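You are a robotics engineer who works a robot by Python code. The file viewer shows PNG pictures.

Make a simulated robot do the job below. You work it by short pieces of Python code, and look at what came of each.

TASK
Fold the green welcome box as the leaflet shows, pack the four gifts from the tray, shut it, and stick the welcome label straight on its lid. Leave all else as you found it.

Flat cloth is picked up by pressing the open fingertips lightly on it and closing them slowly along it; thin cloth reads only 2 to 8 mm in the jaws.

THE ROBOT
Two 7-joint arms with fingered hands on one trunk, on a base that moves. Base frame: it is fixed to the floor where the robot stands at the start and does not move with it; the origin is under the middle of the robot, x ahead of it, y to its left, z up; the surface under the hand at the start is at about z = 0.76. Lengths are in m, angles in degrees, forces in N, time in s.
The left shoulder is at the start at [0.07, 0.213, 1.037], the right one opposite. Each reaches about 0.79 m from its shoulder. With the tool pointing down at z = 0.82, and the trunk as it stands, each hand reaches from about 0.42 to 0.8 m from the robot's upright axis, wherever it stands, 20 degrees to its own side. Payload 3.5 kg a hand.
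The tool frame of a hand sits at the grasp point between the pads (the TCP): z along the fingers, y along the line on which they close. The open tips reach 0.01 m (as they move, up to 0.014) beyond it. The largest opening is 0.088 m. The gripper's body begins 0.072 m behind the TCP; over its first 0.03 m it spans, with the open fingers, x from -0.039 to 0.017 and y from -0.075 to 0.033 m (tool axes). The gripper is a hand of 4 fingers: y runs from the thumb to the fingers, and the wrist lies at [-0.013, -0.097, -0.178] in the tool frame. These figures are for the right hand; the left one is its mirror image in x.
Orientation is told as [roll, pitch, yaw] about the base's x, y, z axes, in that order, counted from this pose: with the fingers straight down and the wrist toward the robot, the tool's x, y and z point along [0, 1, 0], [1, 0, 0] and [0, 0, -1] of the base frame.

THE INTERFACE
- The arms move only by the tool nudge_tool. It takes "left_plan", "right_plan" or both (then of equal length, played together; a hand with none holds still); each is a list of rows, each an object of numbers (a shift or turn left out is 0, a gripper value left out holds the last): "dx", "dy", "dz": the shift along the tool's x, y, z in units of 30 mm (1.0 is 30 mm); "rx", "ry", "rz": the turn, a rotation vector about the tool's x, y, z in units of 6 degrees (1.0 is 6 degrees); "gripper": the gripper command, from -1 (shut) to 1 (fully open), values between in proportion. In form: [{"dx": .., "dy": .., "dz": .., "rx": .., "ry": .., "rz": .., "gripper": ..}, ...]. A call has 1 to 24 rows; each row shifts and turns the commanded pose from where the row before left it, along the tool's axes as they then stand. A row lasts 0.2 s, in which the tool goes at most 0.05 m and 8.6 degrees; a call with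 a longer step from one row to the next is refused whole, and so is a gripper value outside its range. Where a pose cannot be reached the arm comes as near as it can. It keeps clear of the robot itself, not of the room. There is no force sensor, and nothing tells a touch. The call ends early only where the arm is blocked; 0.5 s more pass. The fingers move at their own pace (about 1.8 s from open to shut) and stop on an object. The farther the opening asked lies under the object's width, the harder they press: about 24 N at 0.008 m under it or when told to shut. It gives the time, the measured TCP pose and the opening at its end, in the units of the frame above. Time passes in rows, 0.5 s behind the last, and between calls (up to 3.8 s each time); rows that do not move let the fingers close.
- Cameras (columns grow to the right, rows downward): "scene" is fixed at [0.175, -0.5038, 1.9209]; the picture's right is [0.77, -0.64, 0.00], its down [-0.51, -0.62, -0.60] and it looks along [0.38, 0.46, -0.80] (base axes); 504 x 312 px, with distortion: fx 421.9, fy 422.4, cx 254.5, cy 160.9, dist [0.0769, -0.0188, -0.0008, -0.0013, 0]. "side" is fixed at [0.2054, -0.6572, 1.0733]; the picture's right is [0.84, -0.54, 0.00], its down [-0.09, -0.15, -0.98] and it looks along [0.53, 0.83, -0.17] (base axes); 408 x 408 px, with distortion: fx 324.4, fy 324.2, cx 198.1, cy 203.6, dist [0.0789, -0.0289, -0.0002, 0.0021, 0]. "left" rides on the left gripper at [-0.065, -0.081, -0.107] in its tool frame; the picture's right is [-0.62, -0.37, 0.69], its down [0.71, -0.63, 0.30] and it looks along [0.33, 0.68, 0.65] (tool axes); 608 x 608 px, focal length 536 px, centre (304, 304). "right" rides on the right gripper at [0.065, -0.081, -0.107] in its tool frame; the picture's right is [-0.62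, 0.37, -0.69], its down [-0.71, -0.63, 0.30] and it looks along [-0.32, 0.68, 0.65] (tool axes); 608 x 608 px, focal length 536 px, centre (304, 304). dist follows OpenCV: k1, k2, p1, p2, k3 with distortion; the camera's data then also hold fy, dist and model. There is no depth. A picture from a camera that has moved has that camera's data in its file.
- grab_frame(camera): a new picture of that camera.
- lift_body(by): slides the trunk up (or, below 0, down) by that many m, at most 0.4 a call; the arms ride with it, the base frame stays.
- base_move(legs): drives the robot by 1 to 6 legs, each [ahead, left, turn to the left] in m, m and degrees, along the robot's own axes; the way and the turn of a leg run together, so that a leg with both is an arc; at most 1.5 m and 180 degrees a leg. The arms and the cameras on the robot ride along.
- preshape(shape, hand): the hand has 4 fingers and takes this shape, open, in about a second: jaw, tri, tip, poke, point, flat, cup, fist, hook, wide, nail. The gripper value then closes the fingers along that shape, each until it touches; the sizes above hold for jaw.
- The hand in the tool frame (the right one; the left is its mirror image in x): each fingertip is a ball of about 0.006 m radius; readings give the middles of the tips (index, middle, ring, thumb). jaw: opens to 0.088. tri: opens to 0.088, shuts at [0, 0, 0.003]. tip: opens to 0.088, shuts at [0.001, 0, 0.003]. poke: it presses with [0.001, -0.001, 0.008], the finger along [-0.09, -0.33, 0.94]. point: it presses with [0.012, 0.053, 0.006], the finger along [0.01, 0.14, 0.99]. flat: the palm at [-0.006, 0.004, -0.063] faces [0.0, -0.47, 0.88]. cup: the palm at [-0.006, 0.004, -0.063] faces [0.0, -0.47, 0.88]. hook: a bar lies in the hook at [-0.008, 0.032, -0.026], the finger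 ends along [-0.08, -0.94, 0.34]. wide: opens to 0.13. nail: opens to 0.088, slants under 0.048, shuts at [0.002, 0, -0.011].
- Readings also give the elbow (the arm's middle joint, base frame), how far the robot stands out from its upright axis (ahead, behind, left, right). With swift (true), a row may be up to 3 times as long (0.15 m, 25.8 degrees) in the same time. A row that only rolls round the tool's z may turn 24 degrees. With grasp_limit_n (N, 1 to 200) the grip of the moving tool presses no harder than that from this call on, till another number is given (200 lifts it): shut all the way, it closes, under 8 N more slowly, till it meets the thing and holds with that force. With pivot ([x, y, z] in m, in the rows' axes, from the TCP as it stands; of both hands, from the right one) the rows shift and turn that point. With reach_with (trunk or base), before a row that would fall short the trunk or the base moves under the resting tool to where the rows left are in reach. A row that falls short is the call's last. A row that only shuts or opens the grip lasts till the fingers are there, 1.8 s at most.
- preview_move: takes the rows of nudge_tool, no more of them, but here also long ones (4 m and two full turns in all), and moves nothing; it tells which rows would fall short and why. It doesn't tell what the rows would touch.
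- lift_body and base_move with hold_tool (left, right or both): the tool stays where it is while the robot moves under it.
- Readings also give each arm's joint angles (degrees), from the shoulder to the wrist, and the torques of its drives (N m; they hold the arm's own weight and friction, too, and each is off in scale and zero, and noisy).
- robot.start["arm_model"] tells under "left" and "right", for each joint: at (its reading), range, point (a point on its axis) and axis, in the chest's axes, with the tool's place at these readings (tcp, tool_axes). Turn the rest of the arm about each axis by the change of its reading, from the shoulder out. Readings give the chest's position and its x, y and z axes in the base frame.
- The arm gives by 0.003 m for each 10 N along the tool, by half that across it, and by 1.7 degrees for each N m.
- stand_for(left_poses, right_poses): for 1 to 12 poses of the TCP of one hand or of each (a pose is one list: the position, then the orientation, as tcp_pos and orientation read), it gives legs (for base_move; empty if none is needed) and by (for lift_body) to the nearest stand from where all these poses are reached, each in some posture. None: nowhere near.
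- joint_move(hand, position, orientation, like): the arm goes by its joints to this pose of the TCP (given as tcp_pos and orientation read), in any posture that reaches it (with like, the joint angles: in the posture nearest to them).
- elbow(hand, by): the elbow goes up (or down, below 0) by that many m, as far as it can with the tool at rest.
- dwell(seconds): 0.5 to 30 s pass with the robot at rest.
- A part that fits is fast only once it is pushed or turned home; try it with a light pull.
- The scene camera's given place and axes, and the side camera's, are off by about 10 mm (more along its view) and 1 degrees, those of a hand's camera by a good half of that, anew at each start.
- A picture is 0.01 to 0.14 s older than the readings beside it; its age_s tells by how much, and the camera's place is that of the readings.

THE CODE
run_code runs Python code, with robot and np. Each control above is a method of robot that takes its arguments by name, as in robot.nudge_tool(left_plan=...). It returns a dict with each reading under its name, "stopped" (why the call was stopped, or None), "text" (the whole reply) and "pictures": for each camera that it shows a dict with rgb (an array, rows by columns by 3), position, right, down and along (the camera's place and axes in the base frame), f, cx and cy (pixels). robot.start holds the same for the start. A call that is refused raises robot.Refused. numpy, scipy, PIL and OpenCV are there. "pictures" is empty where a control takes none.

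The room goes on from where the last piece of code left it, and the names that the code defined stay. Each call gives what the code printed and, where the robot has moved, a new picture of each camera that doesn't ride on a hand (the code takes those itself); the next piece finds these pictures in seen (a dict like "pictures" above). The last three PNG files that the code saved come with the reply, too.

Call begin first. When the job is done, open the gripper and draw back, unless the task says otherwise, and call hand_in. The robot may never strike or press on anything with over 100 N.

Request:
begin()

```text
The code runs in /workdir/runs/start0.
t: 0.0
left_tcp_pos: [0.4711, 0.3058, 1.0206]
left_orientation: [-0.1, 0.0, 0.0]
left_finger_gap: 0.0876
left_shape: jaw
left_fingertips: [[-0.0047, 0.049, 0.0021], [0.0102, 0.0502, 0.0024], [0.0225, 0.0496, 0.0], [0.0004, -0.0502, 0.0009]]
left_joint angles: [165.4, 53.1, 40.0, 113.0, 65.4, -13.4, -37.1]
left_joint torques: [5.55, -4.97, 3.09, -4.11, -0.74, 0.24, 0.14]
left_elbow: [0.1383, 0.438, 1.2159]
right_tcp_pos: [0.5561, -0.0657, 0.9683]
right_orientation: [0.0, 0.1, 0.0]
right_finger_gap: 0.0875
right_shape: jaw
right_fingertips: [[0.0057, 0.0494, 0.0024], [-0.0087, 0.0501, 0.0025], [-0.0235, 0.0505, -0.0004], [0.0007, -0.0495, 0.0008]]
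right_joint angles: [141.1, 10.5, 50.4, 95.3, 52.1, -10.6, -6.5]
right_joint torques: [18.74, 1.89, 2.34, -4.56, -0.29, 0.44, -0.03]
right_elbow: [0.269, -0.2455, 1.2547]
trunk travel left (down, up): [-0.6, 0.24]
robot x, y, heading: [-0.0014, 0.0001, -0.2]
stands out: [0.622, 0.265, 0.517, 0.312]
chest position: [0.0029, 0.0019, 1.0375]
chest axes: [[1.0, 0.0, -0.0028], [0.0, 1.0, -0.0011], [0.0028, 0.0011, 1.0]]
at 0 s; pictures: scene, side
```

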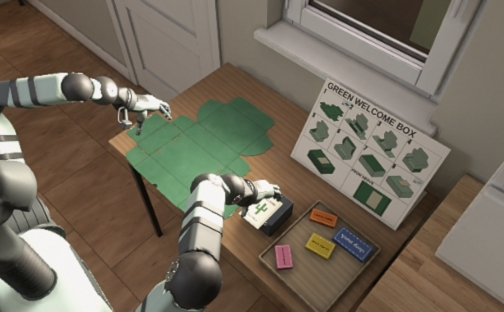

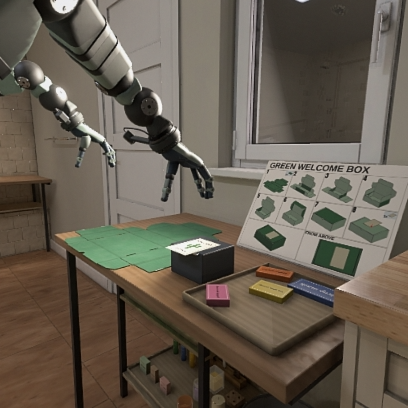

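```python
from PIL import Image
import cv2, json, time
print(robot.start.keys())
print({k:v for k,v in robot.start.items() if k not in('pictures','text')})
def save(img,name,s=1):
    im=Image.fromarray(np.asarray(img).astype(np.uint8))
    if s!=1: im=im.resize((int(im.width*s),int(im.height*s)),Image.LANCZOS)
    im.save(name)
r=robot.grab_frame(camera='right'); print(r.keys()); print(r['text']); R0=r['pictures']['right']
print({k:v for k,v in R0.items() if k!='rgb'})
l=robot.grab_frame(camera='left'); L0=l['pictures']['left']
save(R0['rgb'],'r.png',1.5); save(L0['rgb'],'l.png',1.5)
save(robot.start['pictures']['scene']['rgb'],'s.png',3)
```

```text
dict_keys(['stopped', 'text', 't', 'left_tcp_pos', 'left_orientation', 'left_finger_gap', 'left_shape', 'left_fingertips', 'left_joint angles', 'left_joint torques', 'left_elbow', 'right_tcp_pos', 'right_orientation', 'right_finger_gap', 'right_shape', 'right_fingertips', 'right_joint angles', 'right_joint torques', 'right_elbow', 'trunk travel left (down, up)', 'robot x, y, heading', 'stands out', 'chest position', 'chest axes', 'pictures', 'arm_model'])
{'stopped': None, 't': 0.0, 'left_tcp_pos': [0.4711, 0.3058, 1.0206], 'left_orientation': [-0.1, 0.0, 0.0], 'left_finger_gap': 0.0876, 'left_shape': 'jaw', 'left_fingertips': [[-0.0047, 0.049, 0.0021], [0.0102, 0.0502, 0.0024], [0.0225, 0.0496, 0.0], [0.0004, -0.0502, 0.0009]], 'left_joint angles': [165.4, 53.1, 40.0, 113.0, 65.4, -13.4, -37.1], 'left_joint torques': [5.55, -4.97, 3.09, -4.11, -0.74, 0.24, 0.14], 'left_elbow': [0.1383, 0.438, 1.2159], 'right_tcp_pos': [0.5561, -0.0657, 0.9683], 'right_orientation': [0.0, 0.1, 0.0], 'right_finger_gap': 0.0875, 'right_shape': 'jaw', 'right_fingertips': [[0.0057, 0.0494, 0.0024], [-0.0087, 0.0501, 0.0025], [-0.0235, 0.0505,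 -0.0004], [0.0007, -0.0495, 0.0008]], 'right_joint angles': [141.1, 10.5, 50.4, 95.3, 52.1, -10.6, -6.5], 'right_joint torques': [18.74, 1.89, 2.34, -4.56, -0.29, 0.44, -0.03], 'right_elbow': [0.269, -0.2455, 1.2547], 'trunk travel left (down, up)': [-0.6, 0.24], 'robot x, y, heading': [-0.0014, 0.0001, -0.2], 'stands out': [0.622, 0.265, 0.517, 0.312], 'chest position': [0.0029, 0.0019, 1.0375], 'chest axes': [[1.0, 0.0, -0.0028], [0.0, 1.0, -0.0011], [0.0028, 0.0011, 1.0]], 'arm_model': {'left': {'at': [165.45, 53.14, 39.97, 112.97, 65.4, -13.43, -37.07], 'range': [[-66.0, 170.0], [-23.0, 147.0], [-147.0, 147.0], [2.0, 144.0], [-84.0, 84.0], [-115.0, 115.0], [-172.0, 172.0]], 'point': [[0.0671, 0.1442, 0.0005], [0.0671, 0.2117, 0.0006], [0.0803, 0.2825, 0.0521], [0.1363, 0.4365, 0.1812], [0.3147, 0.3056, 0.2125], [0.3679, 0.3158, 0.1646], [0.4012, 0.3159, 0.1209]], 'axis': [[0.0, -1.0, -0.0011], [-0.9686, -0.0003, 0.2485], [-0.1491, -0.7994, -0.582], [0.4699, 0.4606, -0.753], [0.4768, 0.5856, 0.6556], [0.4799, -0.7983, 0.364], [-0.6056, -0.0012, 0.7958]], 'slides': [False, False, False, False, False, False, False], 'tcp': [0.4656, 0.3034, -0.0128], 'tool_axes': [[-0.0003, 1.0, 0.0013], [1.0, 0.0003, 0.0047], [0.0047, 0.0013, -1.0]]}, 'right': {'at': [141.12, 10.53, 50.44, 95.3, 52.12, -10.57, -6.53], 'range': [[-66.0, 170.0], [-23.0, 147.0], [-147.0, 147.0], [2.0, 144.0], [-84.0, 84.0], [-115.0, 115.0], [-172.0, 172.0]], 'point': [[0.0671, -0.1466, 0.0002], [0.0671, -0.2141, 0.0001], [0.1215, -0.2303, 0.068], [0.2655, -0.2463, 0.2181], [0.4013, -0.0785, 0.1602], [0.4548, -0.0799, 0.1116], [0.4881, -0.0799, 0.0679]], 'axis': [[0.0, -1.0, -0.0011], [0.7802, 0.0007, -0.6255], [0.615, -0.1836, 0.7669], [-0.5287, 0.6256, 0.5738], [-0.6664, 0.1129, -0.737], [-0.0905, -0.9934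, -0.0703], [0.6054, 0.0012, -0.796]], 'slides': [False, False, False, False, False, False, False], 'tcp': [0.5525, -0.0671, -0.0657], 'tool_axes': [[0.0, 1.0, 0.0015], [1.0, 0.0, 0.0044], [0.0044, 0.0015, -1.0]]}}}
dict_keys(['stopped', 'text', 'taken', 'pictures'])
taken
{'position': array([4.7600e-01, 9.0000e-04, 1.0748e+00]), 'right': array([ 0.3695, -0.6195,  0.6926]), 'down': array([-0.6311, -0.7144, -0.3023]), 'along': array([ 0.682 , -0.3254, -0.6549]), 'f': 536.5, 'cx': 304.0, 'cy': 304.0, 'age_s': 0.026}
at 0 s; pictures: r.png, l.png, s.png
```

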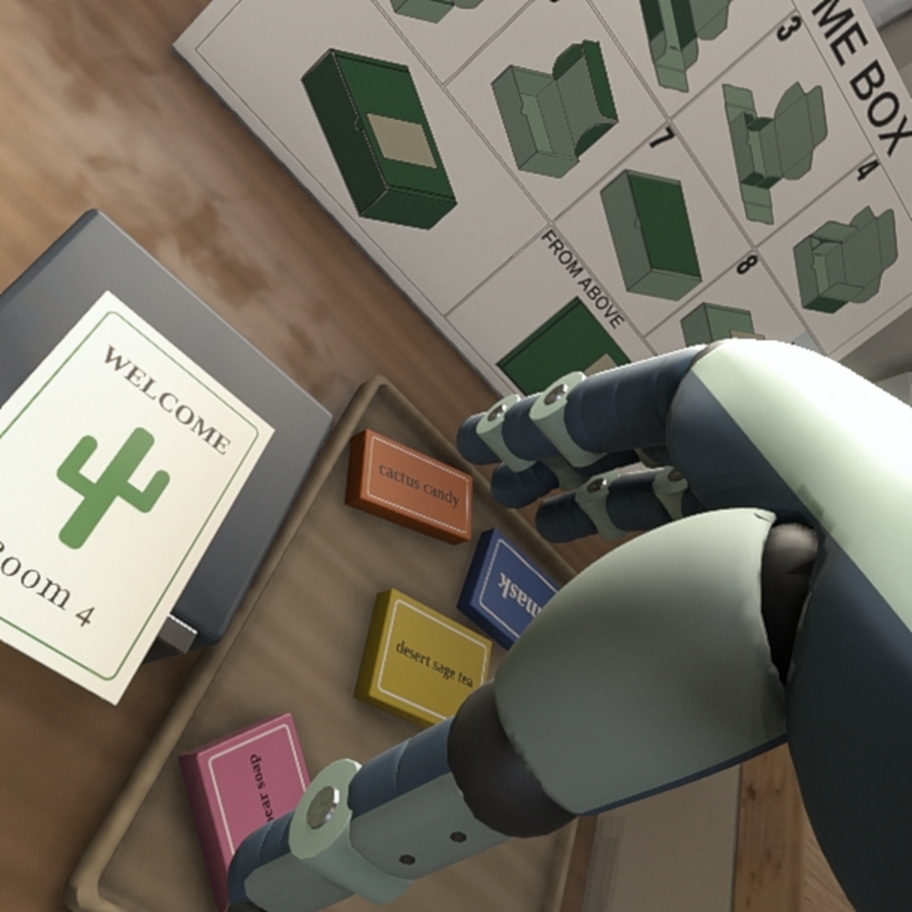

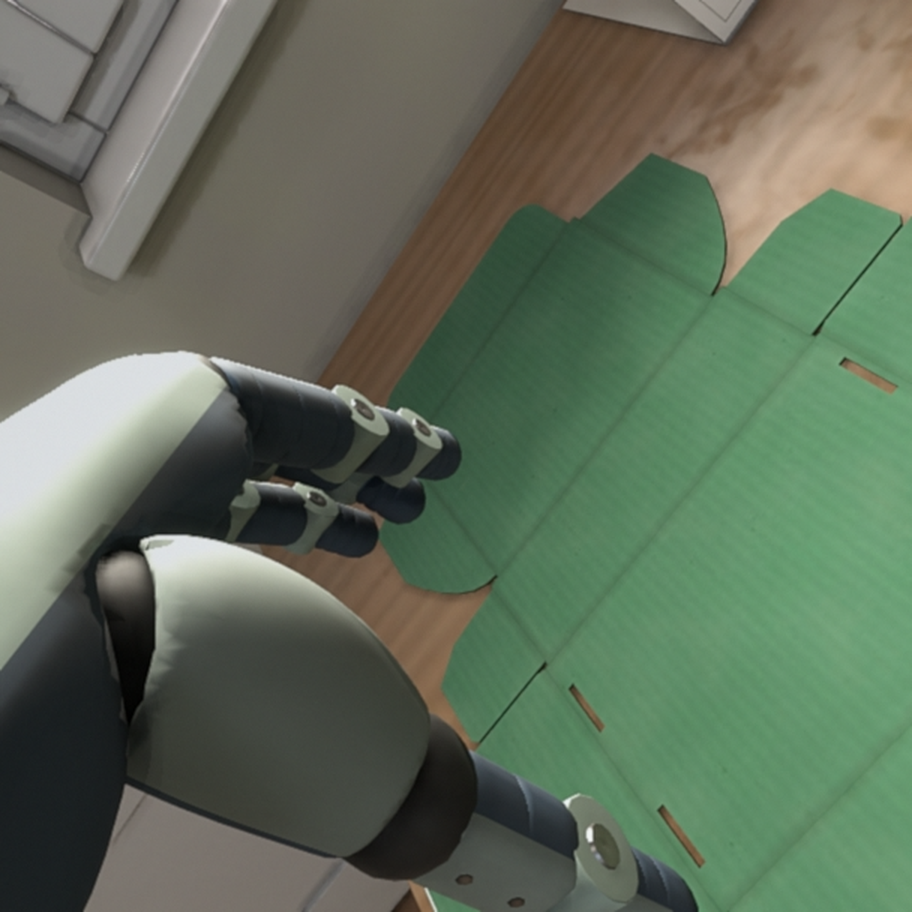

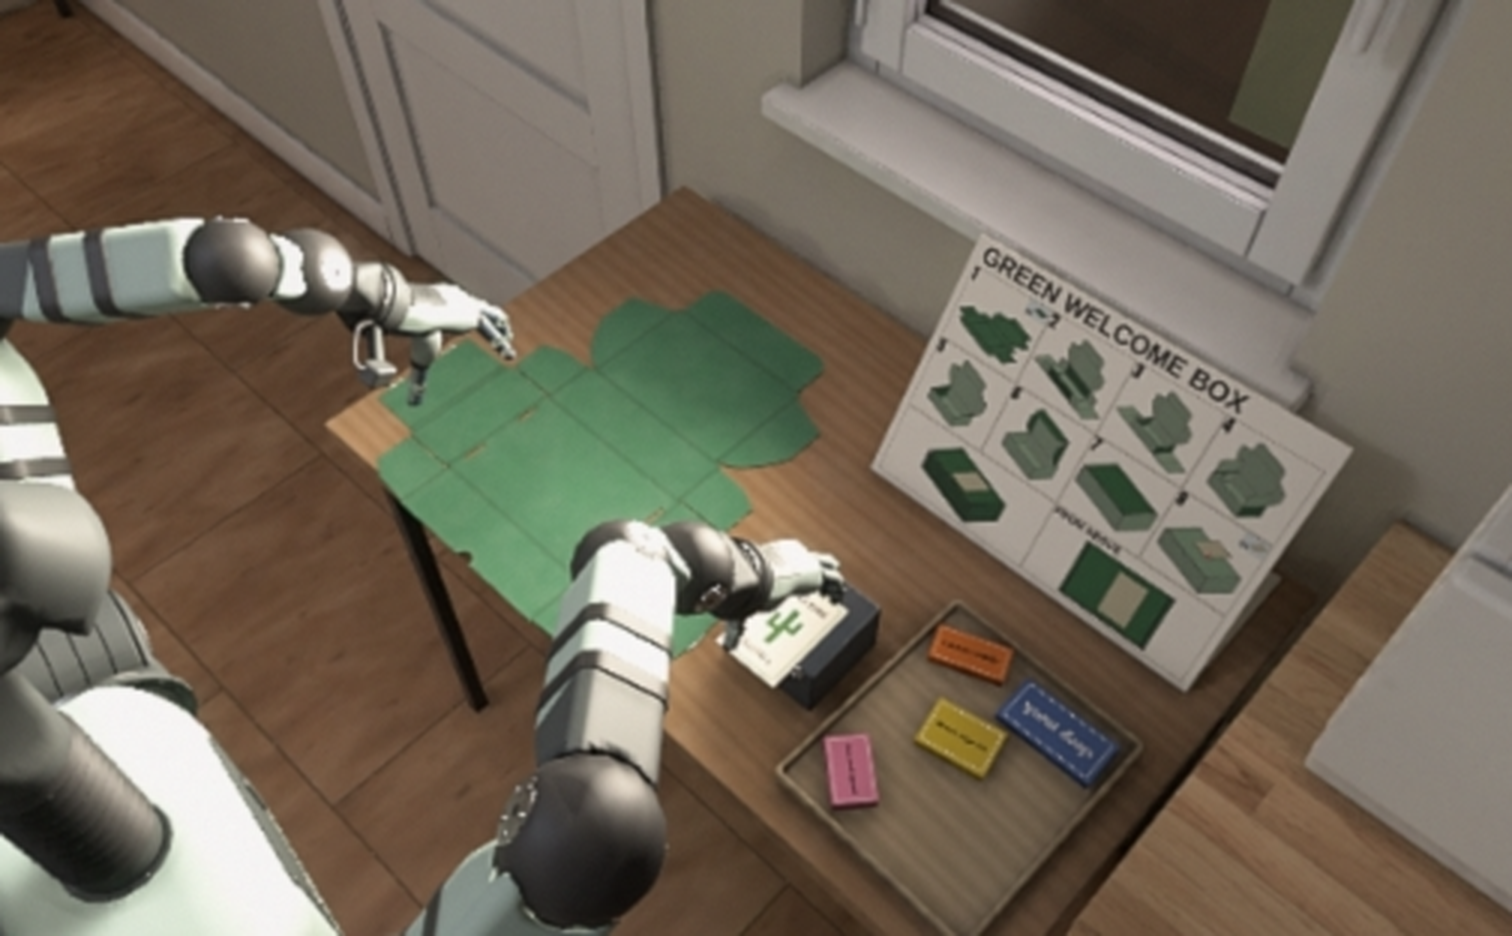

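```python
from scipy.spatial.transform import Rotation as Rot, Slerp
np.set_printoptions(precision=4,suppress=True,linewidth=150)
RREF=np.array([[0,1,0],[1,0,0],[0,0,-1.]]).T
def o2R(o): return Rot.from_euler('xyz',o,degrees=True).as_matrix()@RREF
def R2o(R): return Rot.from_matrix(R@RREF.T).as_euler('xyz',degrees=True)
for c in ('scene','side'): print({k:v for k,v in robot.start['pictures'][c].items() if k!='rgb'})
def KD(p):
    K=np.array([[p['f'],0,p['cx']],[0,p.get('fy',p['f']),p['cy']],[0,0,1.]])
    return K,np.array(p.get('dist',[0,0,0,0,0]),float)
def CR(p):
    M=np.array([p['right'],p['down'],p['along']],float)
    U,_,Vt=np.linalg.svd(M); return U@Vt
def ray(p,u,v):
    K,D=KD(p); n=cv2.undistortPoints(np.array([[[u,v]]],float),K,D)[0,0]
    d=CR(p).T@np.array([n[0],n[1],1.]); return np.array(p['position'],float),d/np.linalg.norm(d)
def bp(p,u,v,z=0.76):
    o,d=ray(p,u,v); return o+d*(z-o[2])/d[2]
def proj(p,P):
    K,D=KD(p); P=np.atleast_2d(np.array(P,float)); Pc=(P-np.array(p['position']))@CR(p).T
    return cv2.projectPoints(Pc,np.zeros(3),np.zeros(3),K,D)[0][:,0]
def tri(obs):
    A=np.zeros((3,3));b=np.zeros(3);rs=[]
    for p,u,v in obs:
        o,d=ray(p,u,v);M=np.eye(3)-np.outer(d,d);A+=M;b+=M@o;rs.append((o,M))
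    X=np.linalg.solve(A,b); return X,[round(float(np.linalg.norm(M@(X-o))),4) for o,M in rs]
S0=robot.start['pictures']['scene'];D0=robot.start['pictures']['side']
for n,(u,v) in dict(tabFL=(328,425),tabBL=(688,187),leafL=(872,467),leafR=(1187,690),trayA=(778,770),trayB=(957,602),trayC=(1140,745),b1=(447,467),b2=(550,397),b3=(682,498),lid=(718,292),lid2=(822,362)).items():
    print(n,bp(S0,u/3,v/3))
print(tri([(S0,981/3,233/3),(D0,269,161)]),tri([(S0,1351/3,450/3),(D0,388,165)]))
def ortho(p,x0,x1,y0,y1,z=0.76,res=0.001):
    xs=np.arange(x1,x0,-res);ys=np.arange(y1,y0,-res)
    X,Y=np.meshgrid(xs,ys,indexing='ij');P=np.stack([X,Y,np.full_like(X,z)],-1).reshape(-1,3)
    K,D=KD(p);Pc=(P-np.array(p['position']))@CR(p).T
    x=Pc[:,0]/Pc[:,2];y=Pc[:,1]/Pc[:,2];r2=x*x+y*y
    k=1+D[0]*r2+D[1]*r2**2
    xd=x*k+2*D[2]*x*y+D[3]*(r2+2*x*x);yd=y*k+D[2]*(r2+2*y*y)+2*D[3]*x*y
    u=K[0,0]*xd+K[0,2];v=K[1,1]*yd+K[1,2]
    u[(Pc[:,2]<0.01)|(r2>1.5)]=-100
    return cv2.remap(np.ascontiguousarray(p['rgb']),u.reshape(X.shape).astype(np.float32),v.reshape(X.shape).astype(np.float32),cv2.INTER_CUBIC)
def grid(im,x0,x1,y0,y1,res,step=0.05,lines=True):
    im=im.copy()
    for x in np.arange(np.ceil(x0/step)*step,x1,step):
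        r=int(round((x1-x)/res)); 
        cv2.line(im,(0,r),(im.shape[1] if lines else 12,r),(255,255,0),1); cv2.putText(im,'%.2f'%x,(2,r-2),0,0.4,(255,255,255),1)
    for y in np.arange(np.ceil(y0/step)*step,y1,step):
        c=int(round((y1-y)/res)); cv2.line(im,(c,0),(c,im.shape[0] if lines else 12),(255,255,0),1); cv2.putText(im,'%.2f'%y,(c+2,22),0,0.4,(255,255,255),1)
    return im
save(grid(ortho(S0,0.3,1.05,-0.6,0.65),0.3,1.05,-0.6,0.65,0.001,0.1),'o.png')
```

```text
{'position': array([ 0.175 , -0.5038,  1.9209]), 'right': array([ 0.7708, -0.6371,  0.    ]), 'down': array([-0.5094, -0.6162, -0.6007]), 'along': array([ 0.3827,  0.463 , -0.7995]), 'f': 421.9, 'cx': 254.5, 'cy': 160.9, 'fy': 422.4, 'dist': array([ 0.0769, -0.0188, -0.0008, -0.0013,  0.    ]), 'model': 'radial', 'age_s': 0.108}
{'position': array([ 0.2054, -0.6572,  1.0733]), 'right': array([ 0.8424, -0.5389,  0.    ]), 'down': array([-0.0937, -0.1465, -0.9848]), 'along': array([ 0.5306,  0.8296, -0.1739]), 'f': 324.4, 'cx': 198.1, 'cy': 203.6, 'fy': 324.2, 'dist': array([ 0.0789, -0.0289, -0.0002,  0.0021,  0.    ]), 'model': 'radial', 'age_s': 0.084}
tabFL [0.3901 0.5598 0.76  ]
tabBL [0.9757 0.6286 0.76  ]
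leafL [0.842 0.106 0.76 ]
leafR [ 0.8943 -0.3075  0.76  ]
trayA [ 0.5181 -0.111   0.76  ]
trayB [ 0.7887 -0.0863  0.76  ]
trayC [ 0.811  -0.3171  0.76  ]
b1 [0.4642 0.418  0.76  ]
b2 [0.6146 0.4317 0.76  ]
b3 [0.6455 0.2108 0.76  ]
lid [0.8813 0.4428 0.76  ]
lid2 [0.905  0.2659 0.76  ]
(array([0.9803, 0.1211, 1.0254]), [0.0021, 0.0021]) (array([ 1.0005, -0.2694,  1.0347]), [0.0292, 0.0292])
at 0 s; pictures: o.png
```

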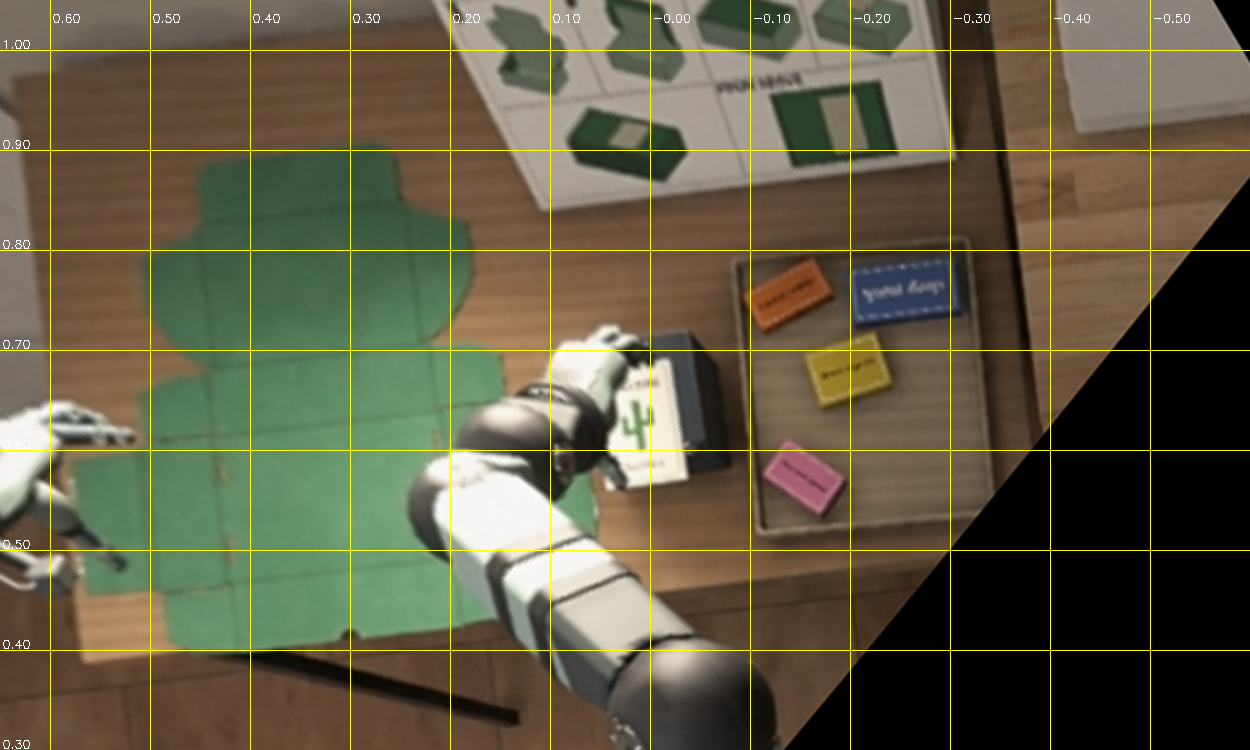

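```python
ST={'r':robot.start}
def pose(h):
    r=ST['r']; return np.array(r[h+'_tcp_pos'],float),o2R(r[h+'_orientation'])
GR={'left':1.0,'right':1.0}
def mkrows(p0,R0,p1,R1,n):
    rows=[];sl=Slerp([0,1],Rot.from_matrix([R0,R1]));p,R=p0,R0
    for i in range(1,n+1):
        pn=p0+(p1-p0)*i/n;Rn=sl(i/n).as_matrix()
        d=R.T@(pn-p)/0.03;w=np.degrees(Rot.from_matrix(R.T@Rn).as_rotvec())/6
        rows.append(dict(dx=float(d[0]),dy=float(d[1]),dz=float(d[2]),rx=float(w[0]),ry=float(w[1]),rz=float(w[2])));p,R=pn,Rn
    return rows
def nsteps(p0,R0,p1,R1,v,w):
    return max(1,int(np.ceil(np.linalg.norm(p1-p0)/v)),int(np.ceil(np.degrees(Rot.from_matrix(R0.T@R1).magnitude())/w)))
def asR(o): 
    o=np.array(o,float); return o if o.shape==(3,3) else o2R(o)
def show(hs=('left','right')):
    r=ST['r']
    for h in hs: print(h,r[h+'_tcp_pos'],r[h+'_orientation'],'gap',r[h+'_finger_gap'],r[h+'_shape'],'q',r[h+'_joint angles'],'tq',r[h+'_joint torques'])
def move(left=None,right=None,v=0.03,w=7,quiet=False,**kw):
    # left/right: list of waypoints (pos, orient[, grip]); with both, equal number of waypoints
    W={h:x for h,x in (('left',left),('right',right)) if x is not None}
    W={h:([x] if isinstance(x,tuple) else x) for h,x in W.items()}
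    cur={h:pose(h) for h in W};plans={h:[] for h in W}
    for i in range(max(len(x) for x in W.values())):
        tg={}
        for h in W:
            x=W[h][min(i,len(W[h])-1)]
            tg[h]=(cur[h][0] if x[0] is None else np.array(x[0],float),cur[h][1] if x[1] is None else asR(x[1]),x[2] if len(x)>2 else None)
        n=max(nsteps(*cur[h],*tg[h][:2],v,w) for h in W)
        for h in W:
            rows=mkrows(*cur[h],*tg[h][:2],n)
            if tg[h][2] is not None:
                for r_ in rows: r_['gripper']=float(tg[h][2])
                GR[h]=tg[h][2]
            plans[h]+=rows;cur[h]=tg[h][:2]
    N=len(next(iter(plans.values())))
    for k in range(0,N,24):
        r=robot.nudge_tool(**{h+'_plan':plans[h][k:k+24] for h in W},**kw);ST['r']=r
        if r['stopped']: print('STOPPED',r['stopped']);break
    if not quiet:
        for h in W:
            p,R=pose(h);print(h,'at',p,r[h+'_orientation'],'err mm',np.round((p-cur[h][0])*1000,1),'deg %.1f'%np.degrees(Rot.from_matrix(R.T@cur[h][1]).magnitude()),'gap',r[h+'_finger_gap'],'t',r['t'])
    return r
def snap(c,name=None,s=1.5):
    p=robot.grab_frame(camera=c)['pictures'][c]
    if name: save(p['rgb'],name,s)
    return p
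r=move(right=([0.60,-0.17,1.02],[0,-22,15]))
print(r['text']); print(r['pictures'].keys())
P1=snap('right','r.png',2)
```

```text
right at [ 0.6015 -0.1677  1.0215] [0.0, -22.0, 15.2] err mm [1.5 2.3 1.5] deg 0.2 gap 0.0875 t 2.2
t: 2.2
left_tcp_pos: [0.4709, 0.3056, 1.0204]
left_orientation: [-0.1, 0.1, 0.0]
left_finger_gap: 0.0876
left_shape: jaw
left_fingertips: [[-0.0047, 0.049, 0.0021], [0.0102, 0.0502, 0.0024], [0.0225, 0.0496, 0.0], [0.0004, -0.0502, 0.0009]]
left_joint angles: [165.4, 53.1, 40.0, 112.9, 65.4, -13.5, -37.1]
left_joint torques: [5.53, -5.06, 3.08, -4.21, -0.76, 0.24, 0.12]
left_elbow: [0.1383, 0.438, 1.2159]
right_tcp_pos: [0.6015, -0.1677, 1.0215]
right_orientation: [0.0, -22.0, 15.2]
right_finger_gap: 0.0875
right_shape: jaw
right_fingertips: [[0.0057, 0.0494, 0.0024], [-0.0087, 0.0501, 0.0025], [-0.0235, 0.0505, -0.0004], [0.0007, -0.0495, 0.0008]]
right_joint angles: [147.1, 37.3, 40.9, 105.7, 29.8, 6.8, -36.9]
right_joint torques: [16.28, -1.79, 4.03, -4.47, -1.08, 0.44, 0.05]
right_elbow: [0.2213, -0.3777, 1.2278]
right joints allow a turn about the tool's z of: [110.0, -230.0]
trunk travel left (down, up): [-0.6, 0.24]
robot x, y, heading: [-0.0014, 0.0001, -0.2]
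stands out: [0.661, 0.265, 0.516, 0.454]
chest position: [0.0025, 0.0004, 1.0361]
chest axes: [[1.0, 0.0, -0.0026], [0.0, 1.0, -0.0003], [0.0026, 0.0003, 1.0]]
dict_keys([])
at 2 s; pictures: scene, side, r.png
```

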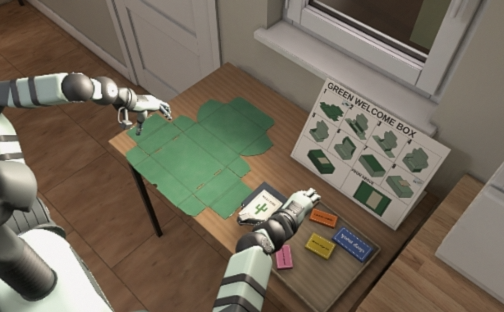

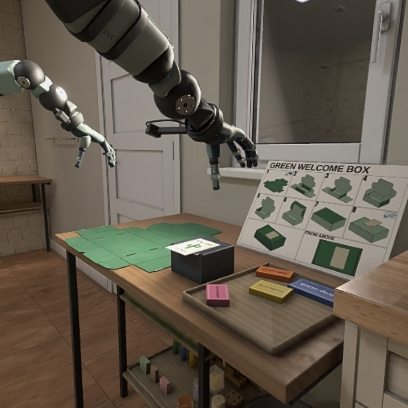

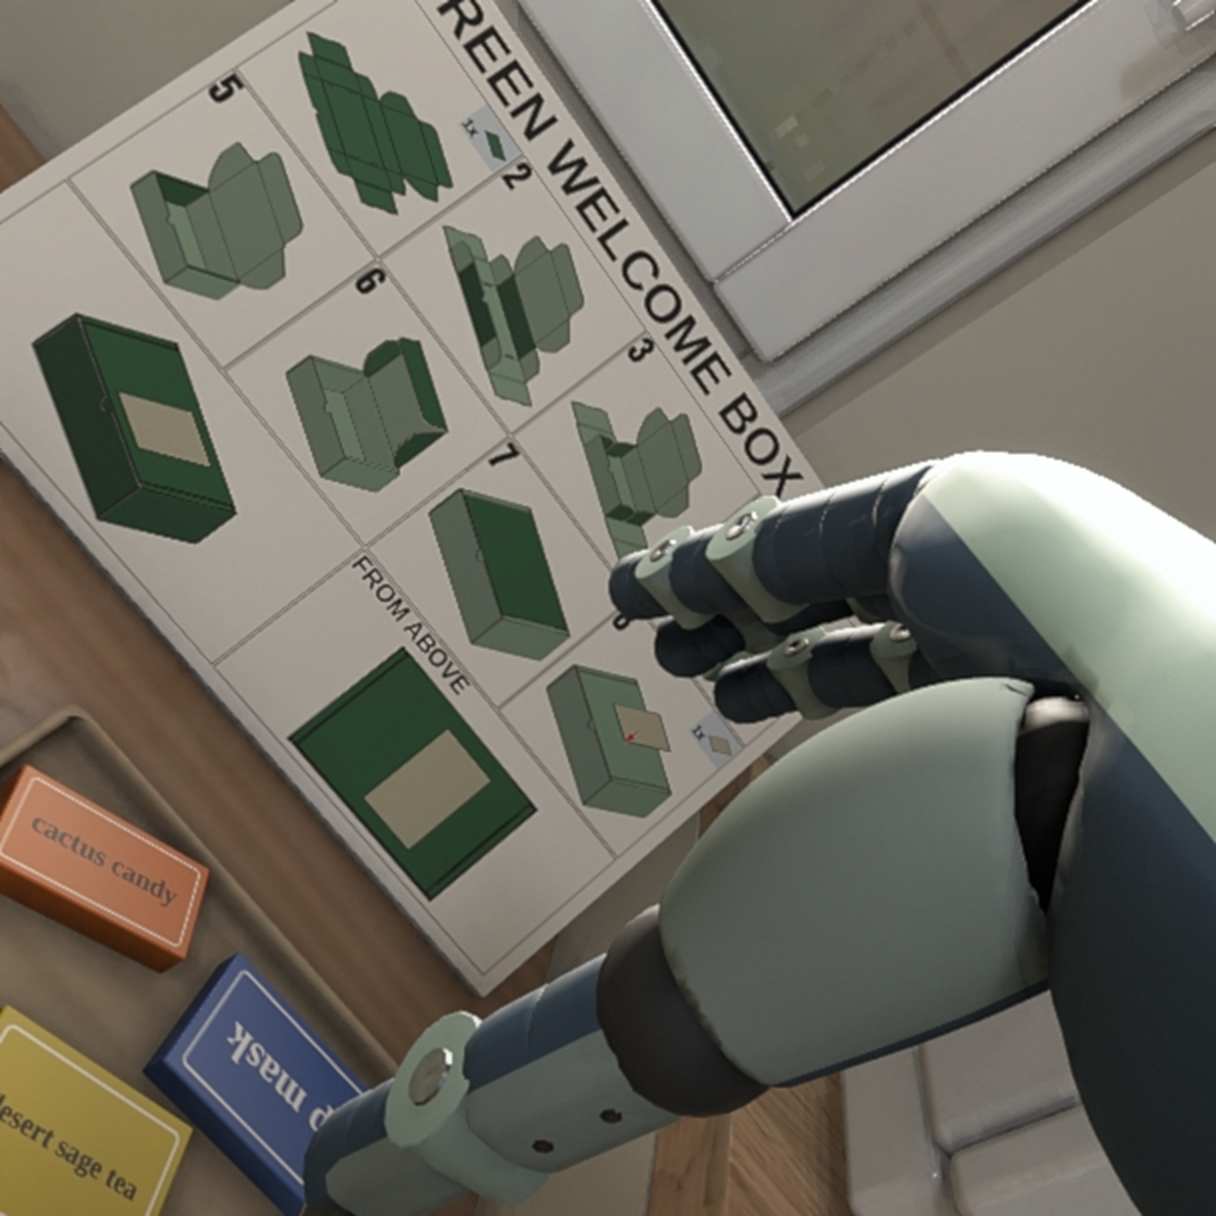

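```python
pts=[((660,137),(507,457)),((789,29),(640,350)),((445,315),(215,663)),((552,222),(364,546)),((443,85),(226,370)),((757,246),(630,590))][:5]
X=[]
for a,b in pts:
    x,e=tri([(R0,a[0]/1.5,a[1]/1.5),(P1,b[0]/2,b[1]/2)]);print(x,e);X.append(x)
X=np.array(X);c=X.mean(0);nrm=np.linalg.svd(X-c)[2][2];nrm*=np.sign(nrm[2]);print(c,nrm)
def plane_view(p,c,ex,ey,w,h,res):
    us=np.arange(-w/2,w/2,res);vs=np.arange(h/2,-h/2,-res);U,V=np.meshgrid(us,vs)
    P=c+U[...,None]*ex+V[...,None]*ey
    Pc=(P.reshape(-1,3)-p['position'])@CR(p).T
    u=p['f']*Pc[:,0]/Pc[:,2]+p['cx'];v=p['f']*Pc[:,1]/Pc[:,2]+p['cy']
    return cv2.remap(np.ascontiguousarray(p['rgb']),u.reshape(U.shape).astype(np.float32),v.reshape(U.shape).astype(np.float32),cv2.INTER_CUBIC)
lex=np.cross([0,0,1],nrm);lex/=np.linalg.norm(lex);ley=np.cross(nrm,lex);lc=c
move(right=([0.76,-0.10,1.0],[0,-30,15]))
P2=snap('right')
move(right=([0.76,-0.24,1.0],[0,-30,15]))
P3=snap('right')
save(plane_view(P2,lc+ley*0.04-lex*0.07,lex,ley,0.3,0.24,0.00022),'a.png')
save(plane_view(P3,lc+ley*0.02+lex*0.08,lex,ley,0.3,0.3,0.00025),'b.png')
```

```text
[ 0.9566 -0.0922  0.9086] [0.0021, 0.0021]
[ 0.9853 -0.0872  0.9854] [0.0011, 0.0011]
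[ 0.8696 -0.0946  0.7713] [0.0017, 0.0017]
[ 0.9071 -0.0897  0.8466] [0.0012, 0.0012]
[0.9007 0.0071 0.8454] [0.0017, 0.0017]
[ 0.9239 -0.0713  0.8714] [-0.8663 -0.0977  0.4899]
right at [ 0.759  -0.0994  0.9985] [0.1, -29.9, 15.0] err mm [-1.   0.6 -1.5] deg 0.1 gap 0.0875 t 4.4
right at [ 0.7597 -0.2431  0.999 ] [-0.4, -30.0, 14.7] err mm [-0.3 -3.1 -1. ] deg 0.6 gap 0.0875 t 6.6
at 7 s; pictures: scene, side, a.png, b.png
```

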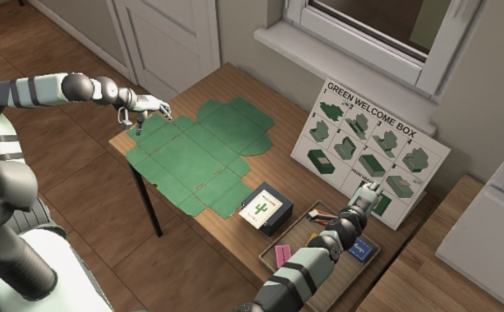

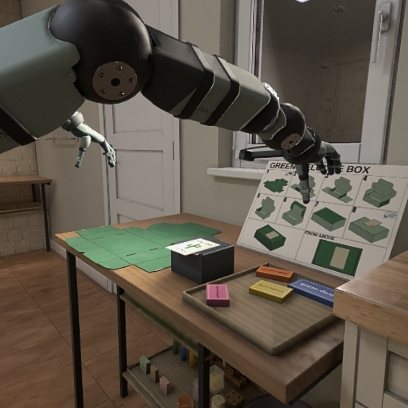

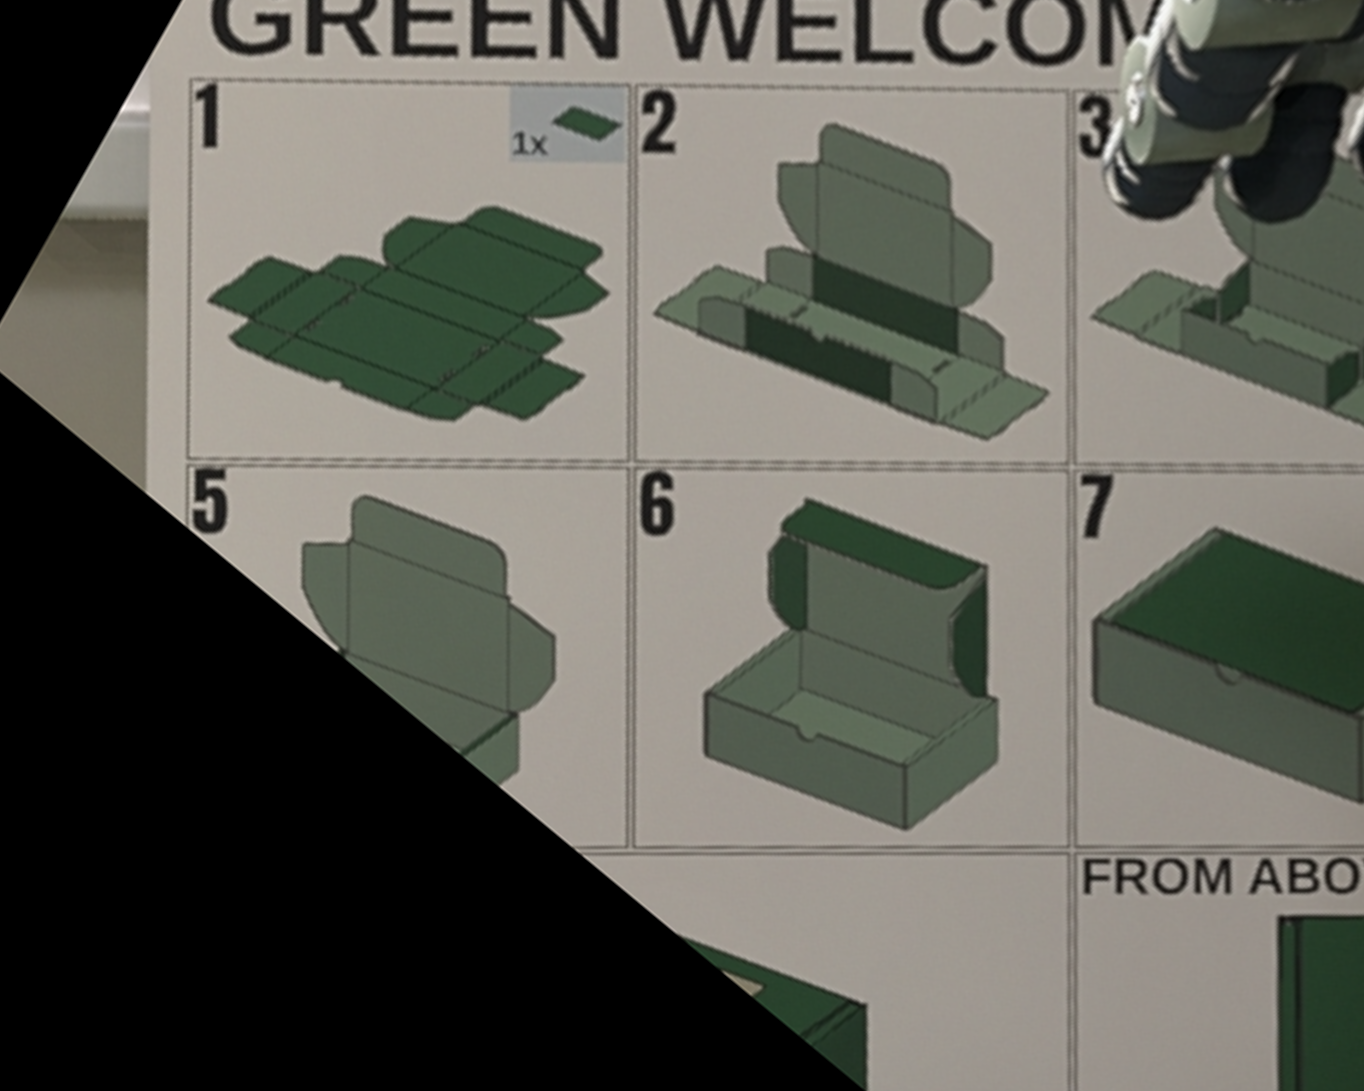

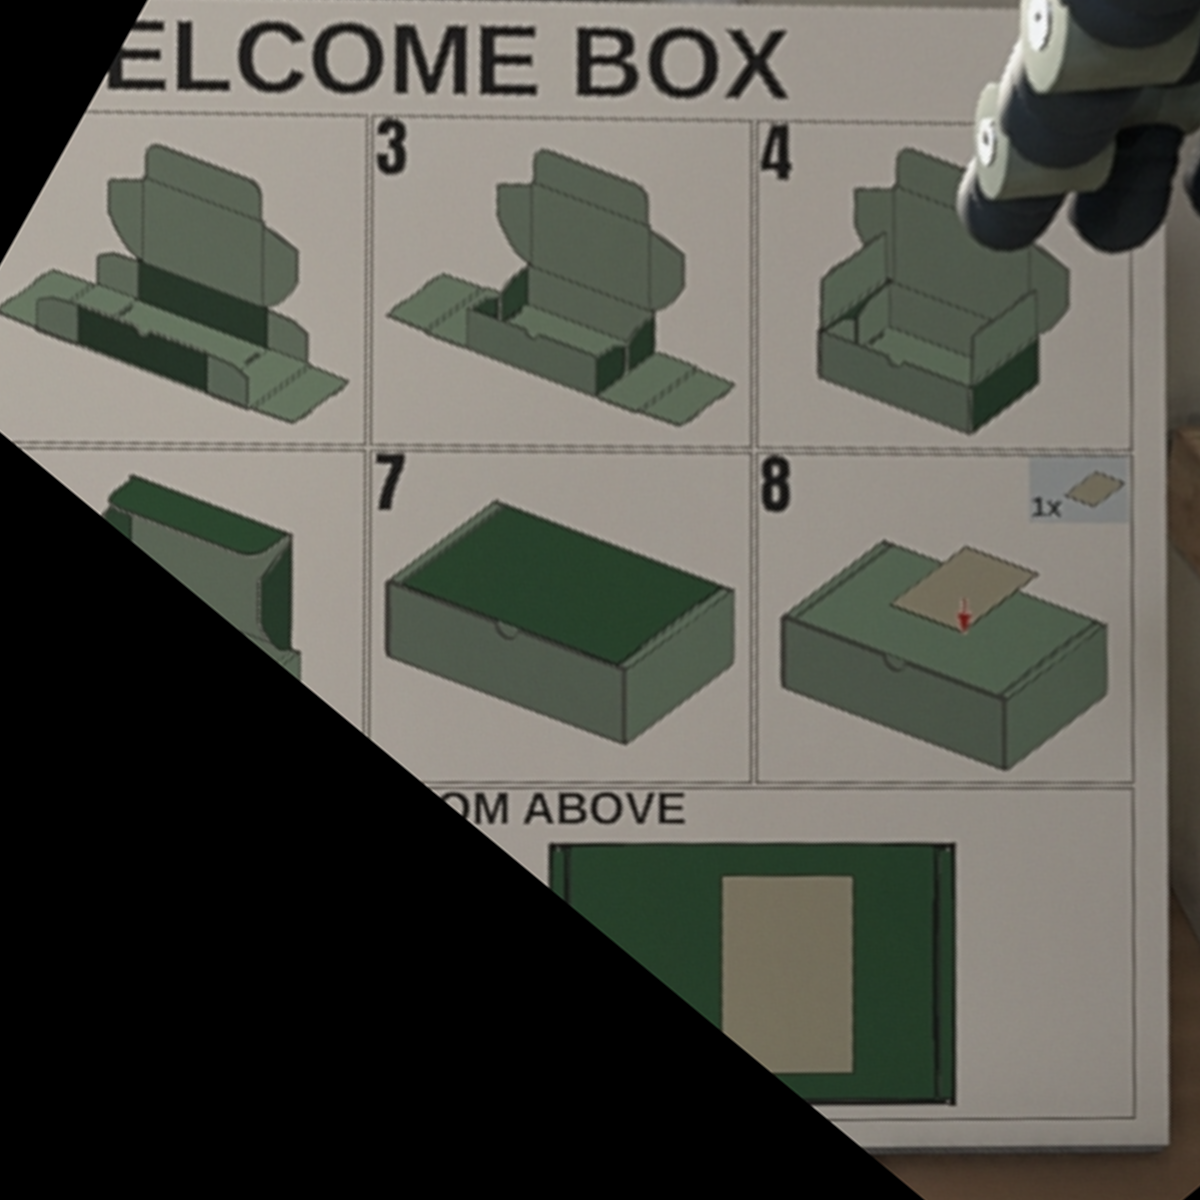

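```python
save(plane_view(P1,lc+ley*0.02,lex,ley,0.46,0.36,0.00035),'a.png')
move(right=([0.55,-0.15,1.03],[0,0,0]))
save(seen['side']['rgb'][190:330,30:260],'b.png',6)
print(robot.stand_for(left_poses=[[0.45,0.45,0.78,0,0,6],[0.7,0.5,0.8,0,0,6]],right_poses=[[0.47,0.15,0.78,0,0,6],[0.7,0.2,0.8,0,0,6]])['text'])
```

```text
right at [ 0.5512 -0.152   1.0328] [0.3, 0.1, 0.4] err mm [ 1.2 -2.   2.8] deg 0.5 gap 0.0875 t 8.8
legs: [[0.15, 0.15, 0.0]]
by: 0.1
at 9 s; pictures: scene, side, a.png, b.png
```

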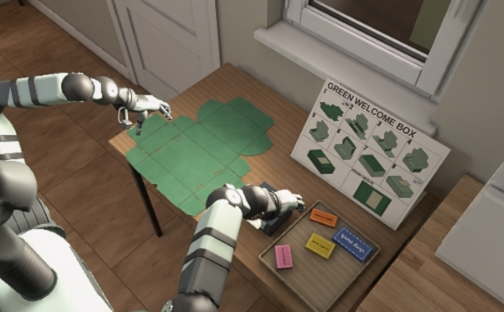

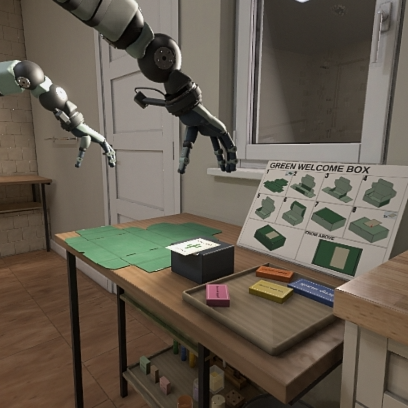

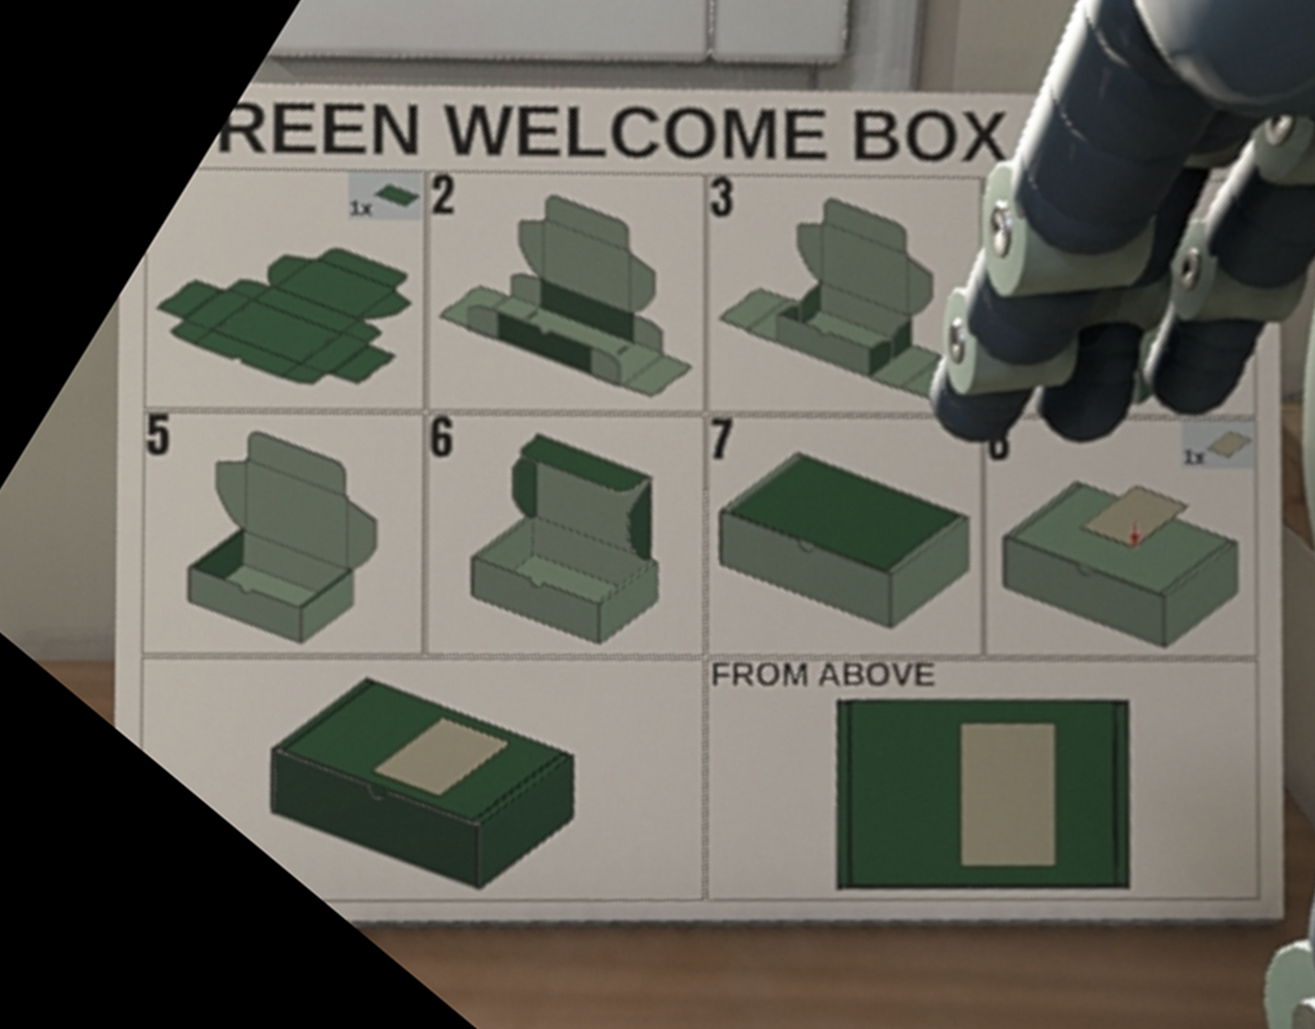

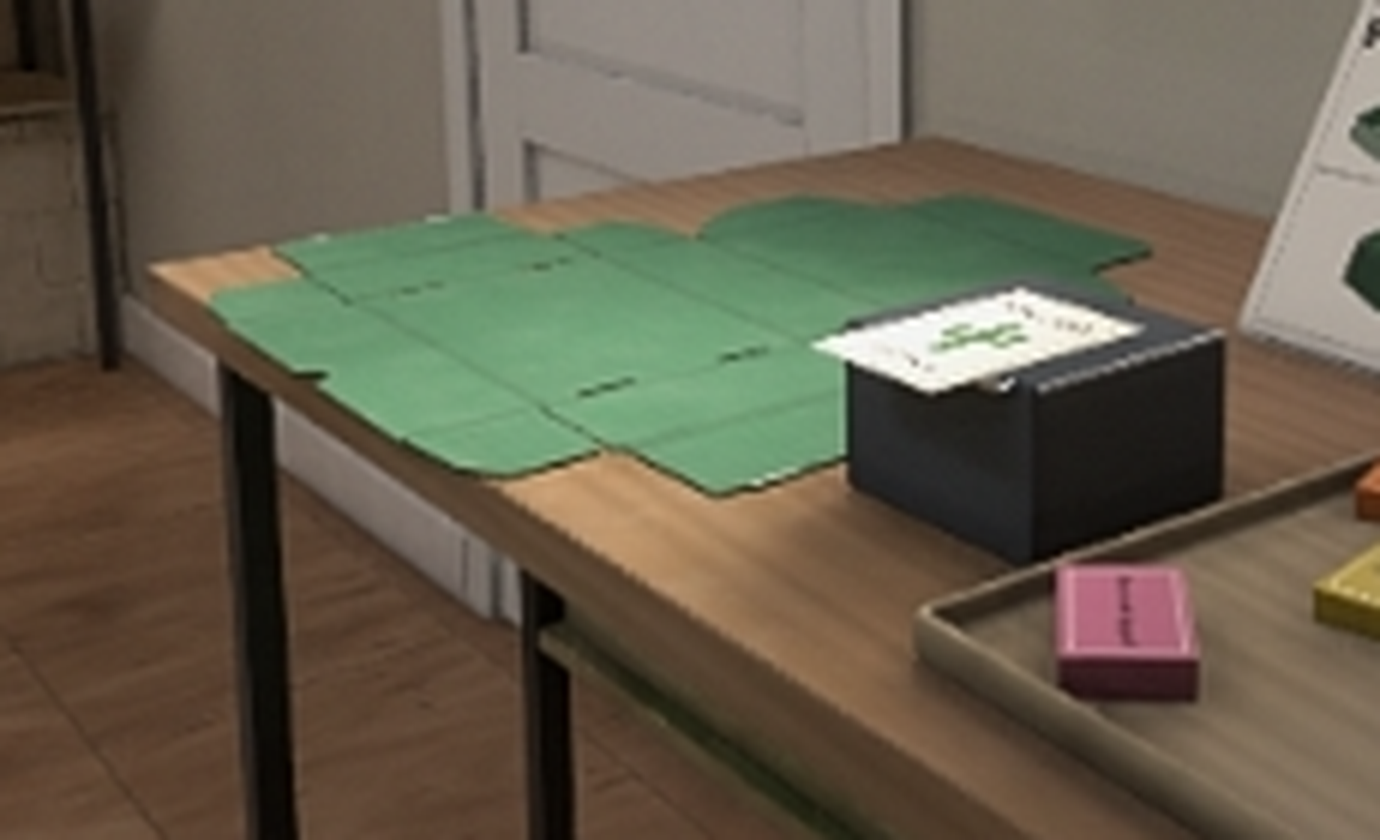

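```python
r=robot.base_move(legs=[[0.0,0.25,6]]);ST['r']=r;print(r['text'])
r=robot.lift_body(by=0.08);ST['r']=r;show()
VIEWS=[]
def rec(c,name=None,s=1.5):
    p=snap(c,name,s);p['tcp']=pose(c);p['hand']=c;VIEWS.append(p);return p
move(left=([0.48,0.50,1.02],[0,15,6]),right=([0.50,0.14,1.02],[0,15,6]))
a=rec('left','l.png');b=rec('right','r.png')
```

```text
t: 11.1
left_tcp_pos: [0.4263, 0.5972, 1.0192]
left_orientation: [-0.2, 0.1, 5.9]
left_finger_gap: 0.0876
left_shape: jaw
left_fingertips: [[-0.0047, 0.049, 0.0021], [0.0102, 0.0502, 0.0024], [0.0225, 0.0496, 0.0], [0.0004, -0.0502, 0.0009]]
left_joint angles: [165.4, 53.1, 39.9, 112.9, 65.4, -13.5, -37.1]
left_joint torques: [5.79, -4.87, 3.1, -4.2, -0.76, 0.21, 0.16]
left_elbow: [0.0815, 0.6911, 1.2183]
right_tcp_pos: [0.5509, 0.1505, 1.0317]
right_orientation: [0.3, 0.0, 6.2]
right_finger_gap: 0.0875
right_shape: jaw
right_fingertips: [[0.0057, 0.0494, 0.0024], [-0.0087, 0.0501, 0.0025], [-0.0235, 0.0505, -0.0004], [0.0007, -0.0495, 0.0008]]
right_joint angles: [151.4, 22.1, 44.8, 96.5, 51.8, -18.6, -18.3]
right_joint torques: [16.92, 0.43, 2.89, -4.79, -0.42, 0.44, 0.03]
right_elbow: [0.241, -0.0369, 1.2743]
trunk travel left (down, up): [-0.6, 0.24]
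robot x, y, heading: [-0.0104, 0.2419, 5.8]
stands out: [0.615, 0.265, 0.518, 0.377]
chest position: [-0.0094, 0.2459, 1.037]
chest axes: [[0.9948, 0.1014, -0.0026], [-0.1014, 0.9948, -0.0016], [0.0025, 0.0018, 1.0]]
left [0.4266, 0.5962, 1.101] [-0.1, 0.2, 5.7] gap 0.0876 jaw q [165.4, 53.1, 40.0, 112.9, 65.4, -13.6, -37.1] tq [5.84, -5.56, 3.44, -4.58, -0.64, 0.18, 0.11]
right [0.5506, 0.1498, 1.1116] [0.4, 0.0, 6.2] gap 0.0875 jaw q [151.5, 22.1, 44.8, 96.4, 51.9, -18.8, -18.3] tq [17.87, -0.47, 2.76, -4.84, -0.3, 0.34, -0.04]
left at [0.4791 0.4998 1.0188] [-0.2, 14.8, 6.3] err mm [-0.9 -0.2 -1.2] deg 0.4 gap 0.0876 t 14.8
right at [0.5019 0.1377 1.0194] [0.0, 15.1, 6.1] err mm [ 1.9 -2.3 -0.6] deg 0.1 gap 0.0875 t 14.8
at 15 s; pictures: scene, side, l.png, r.png
```

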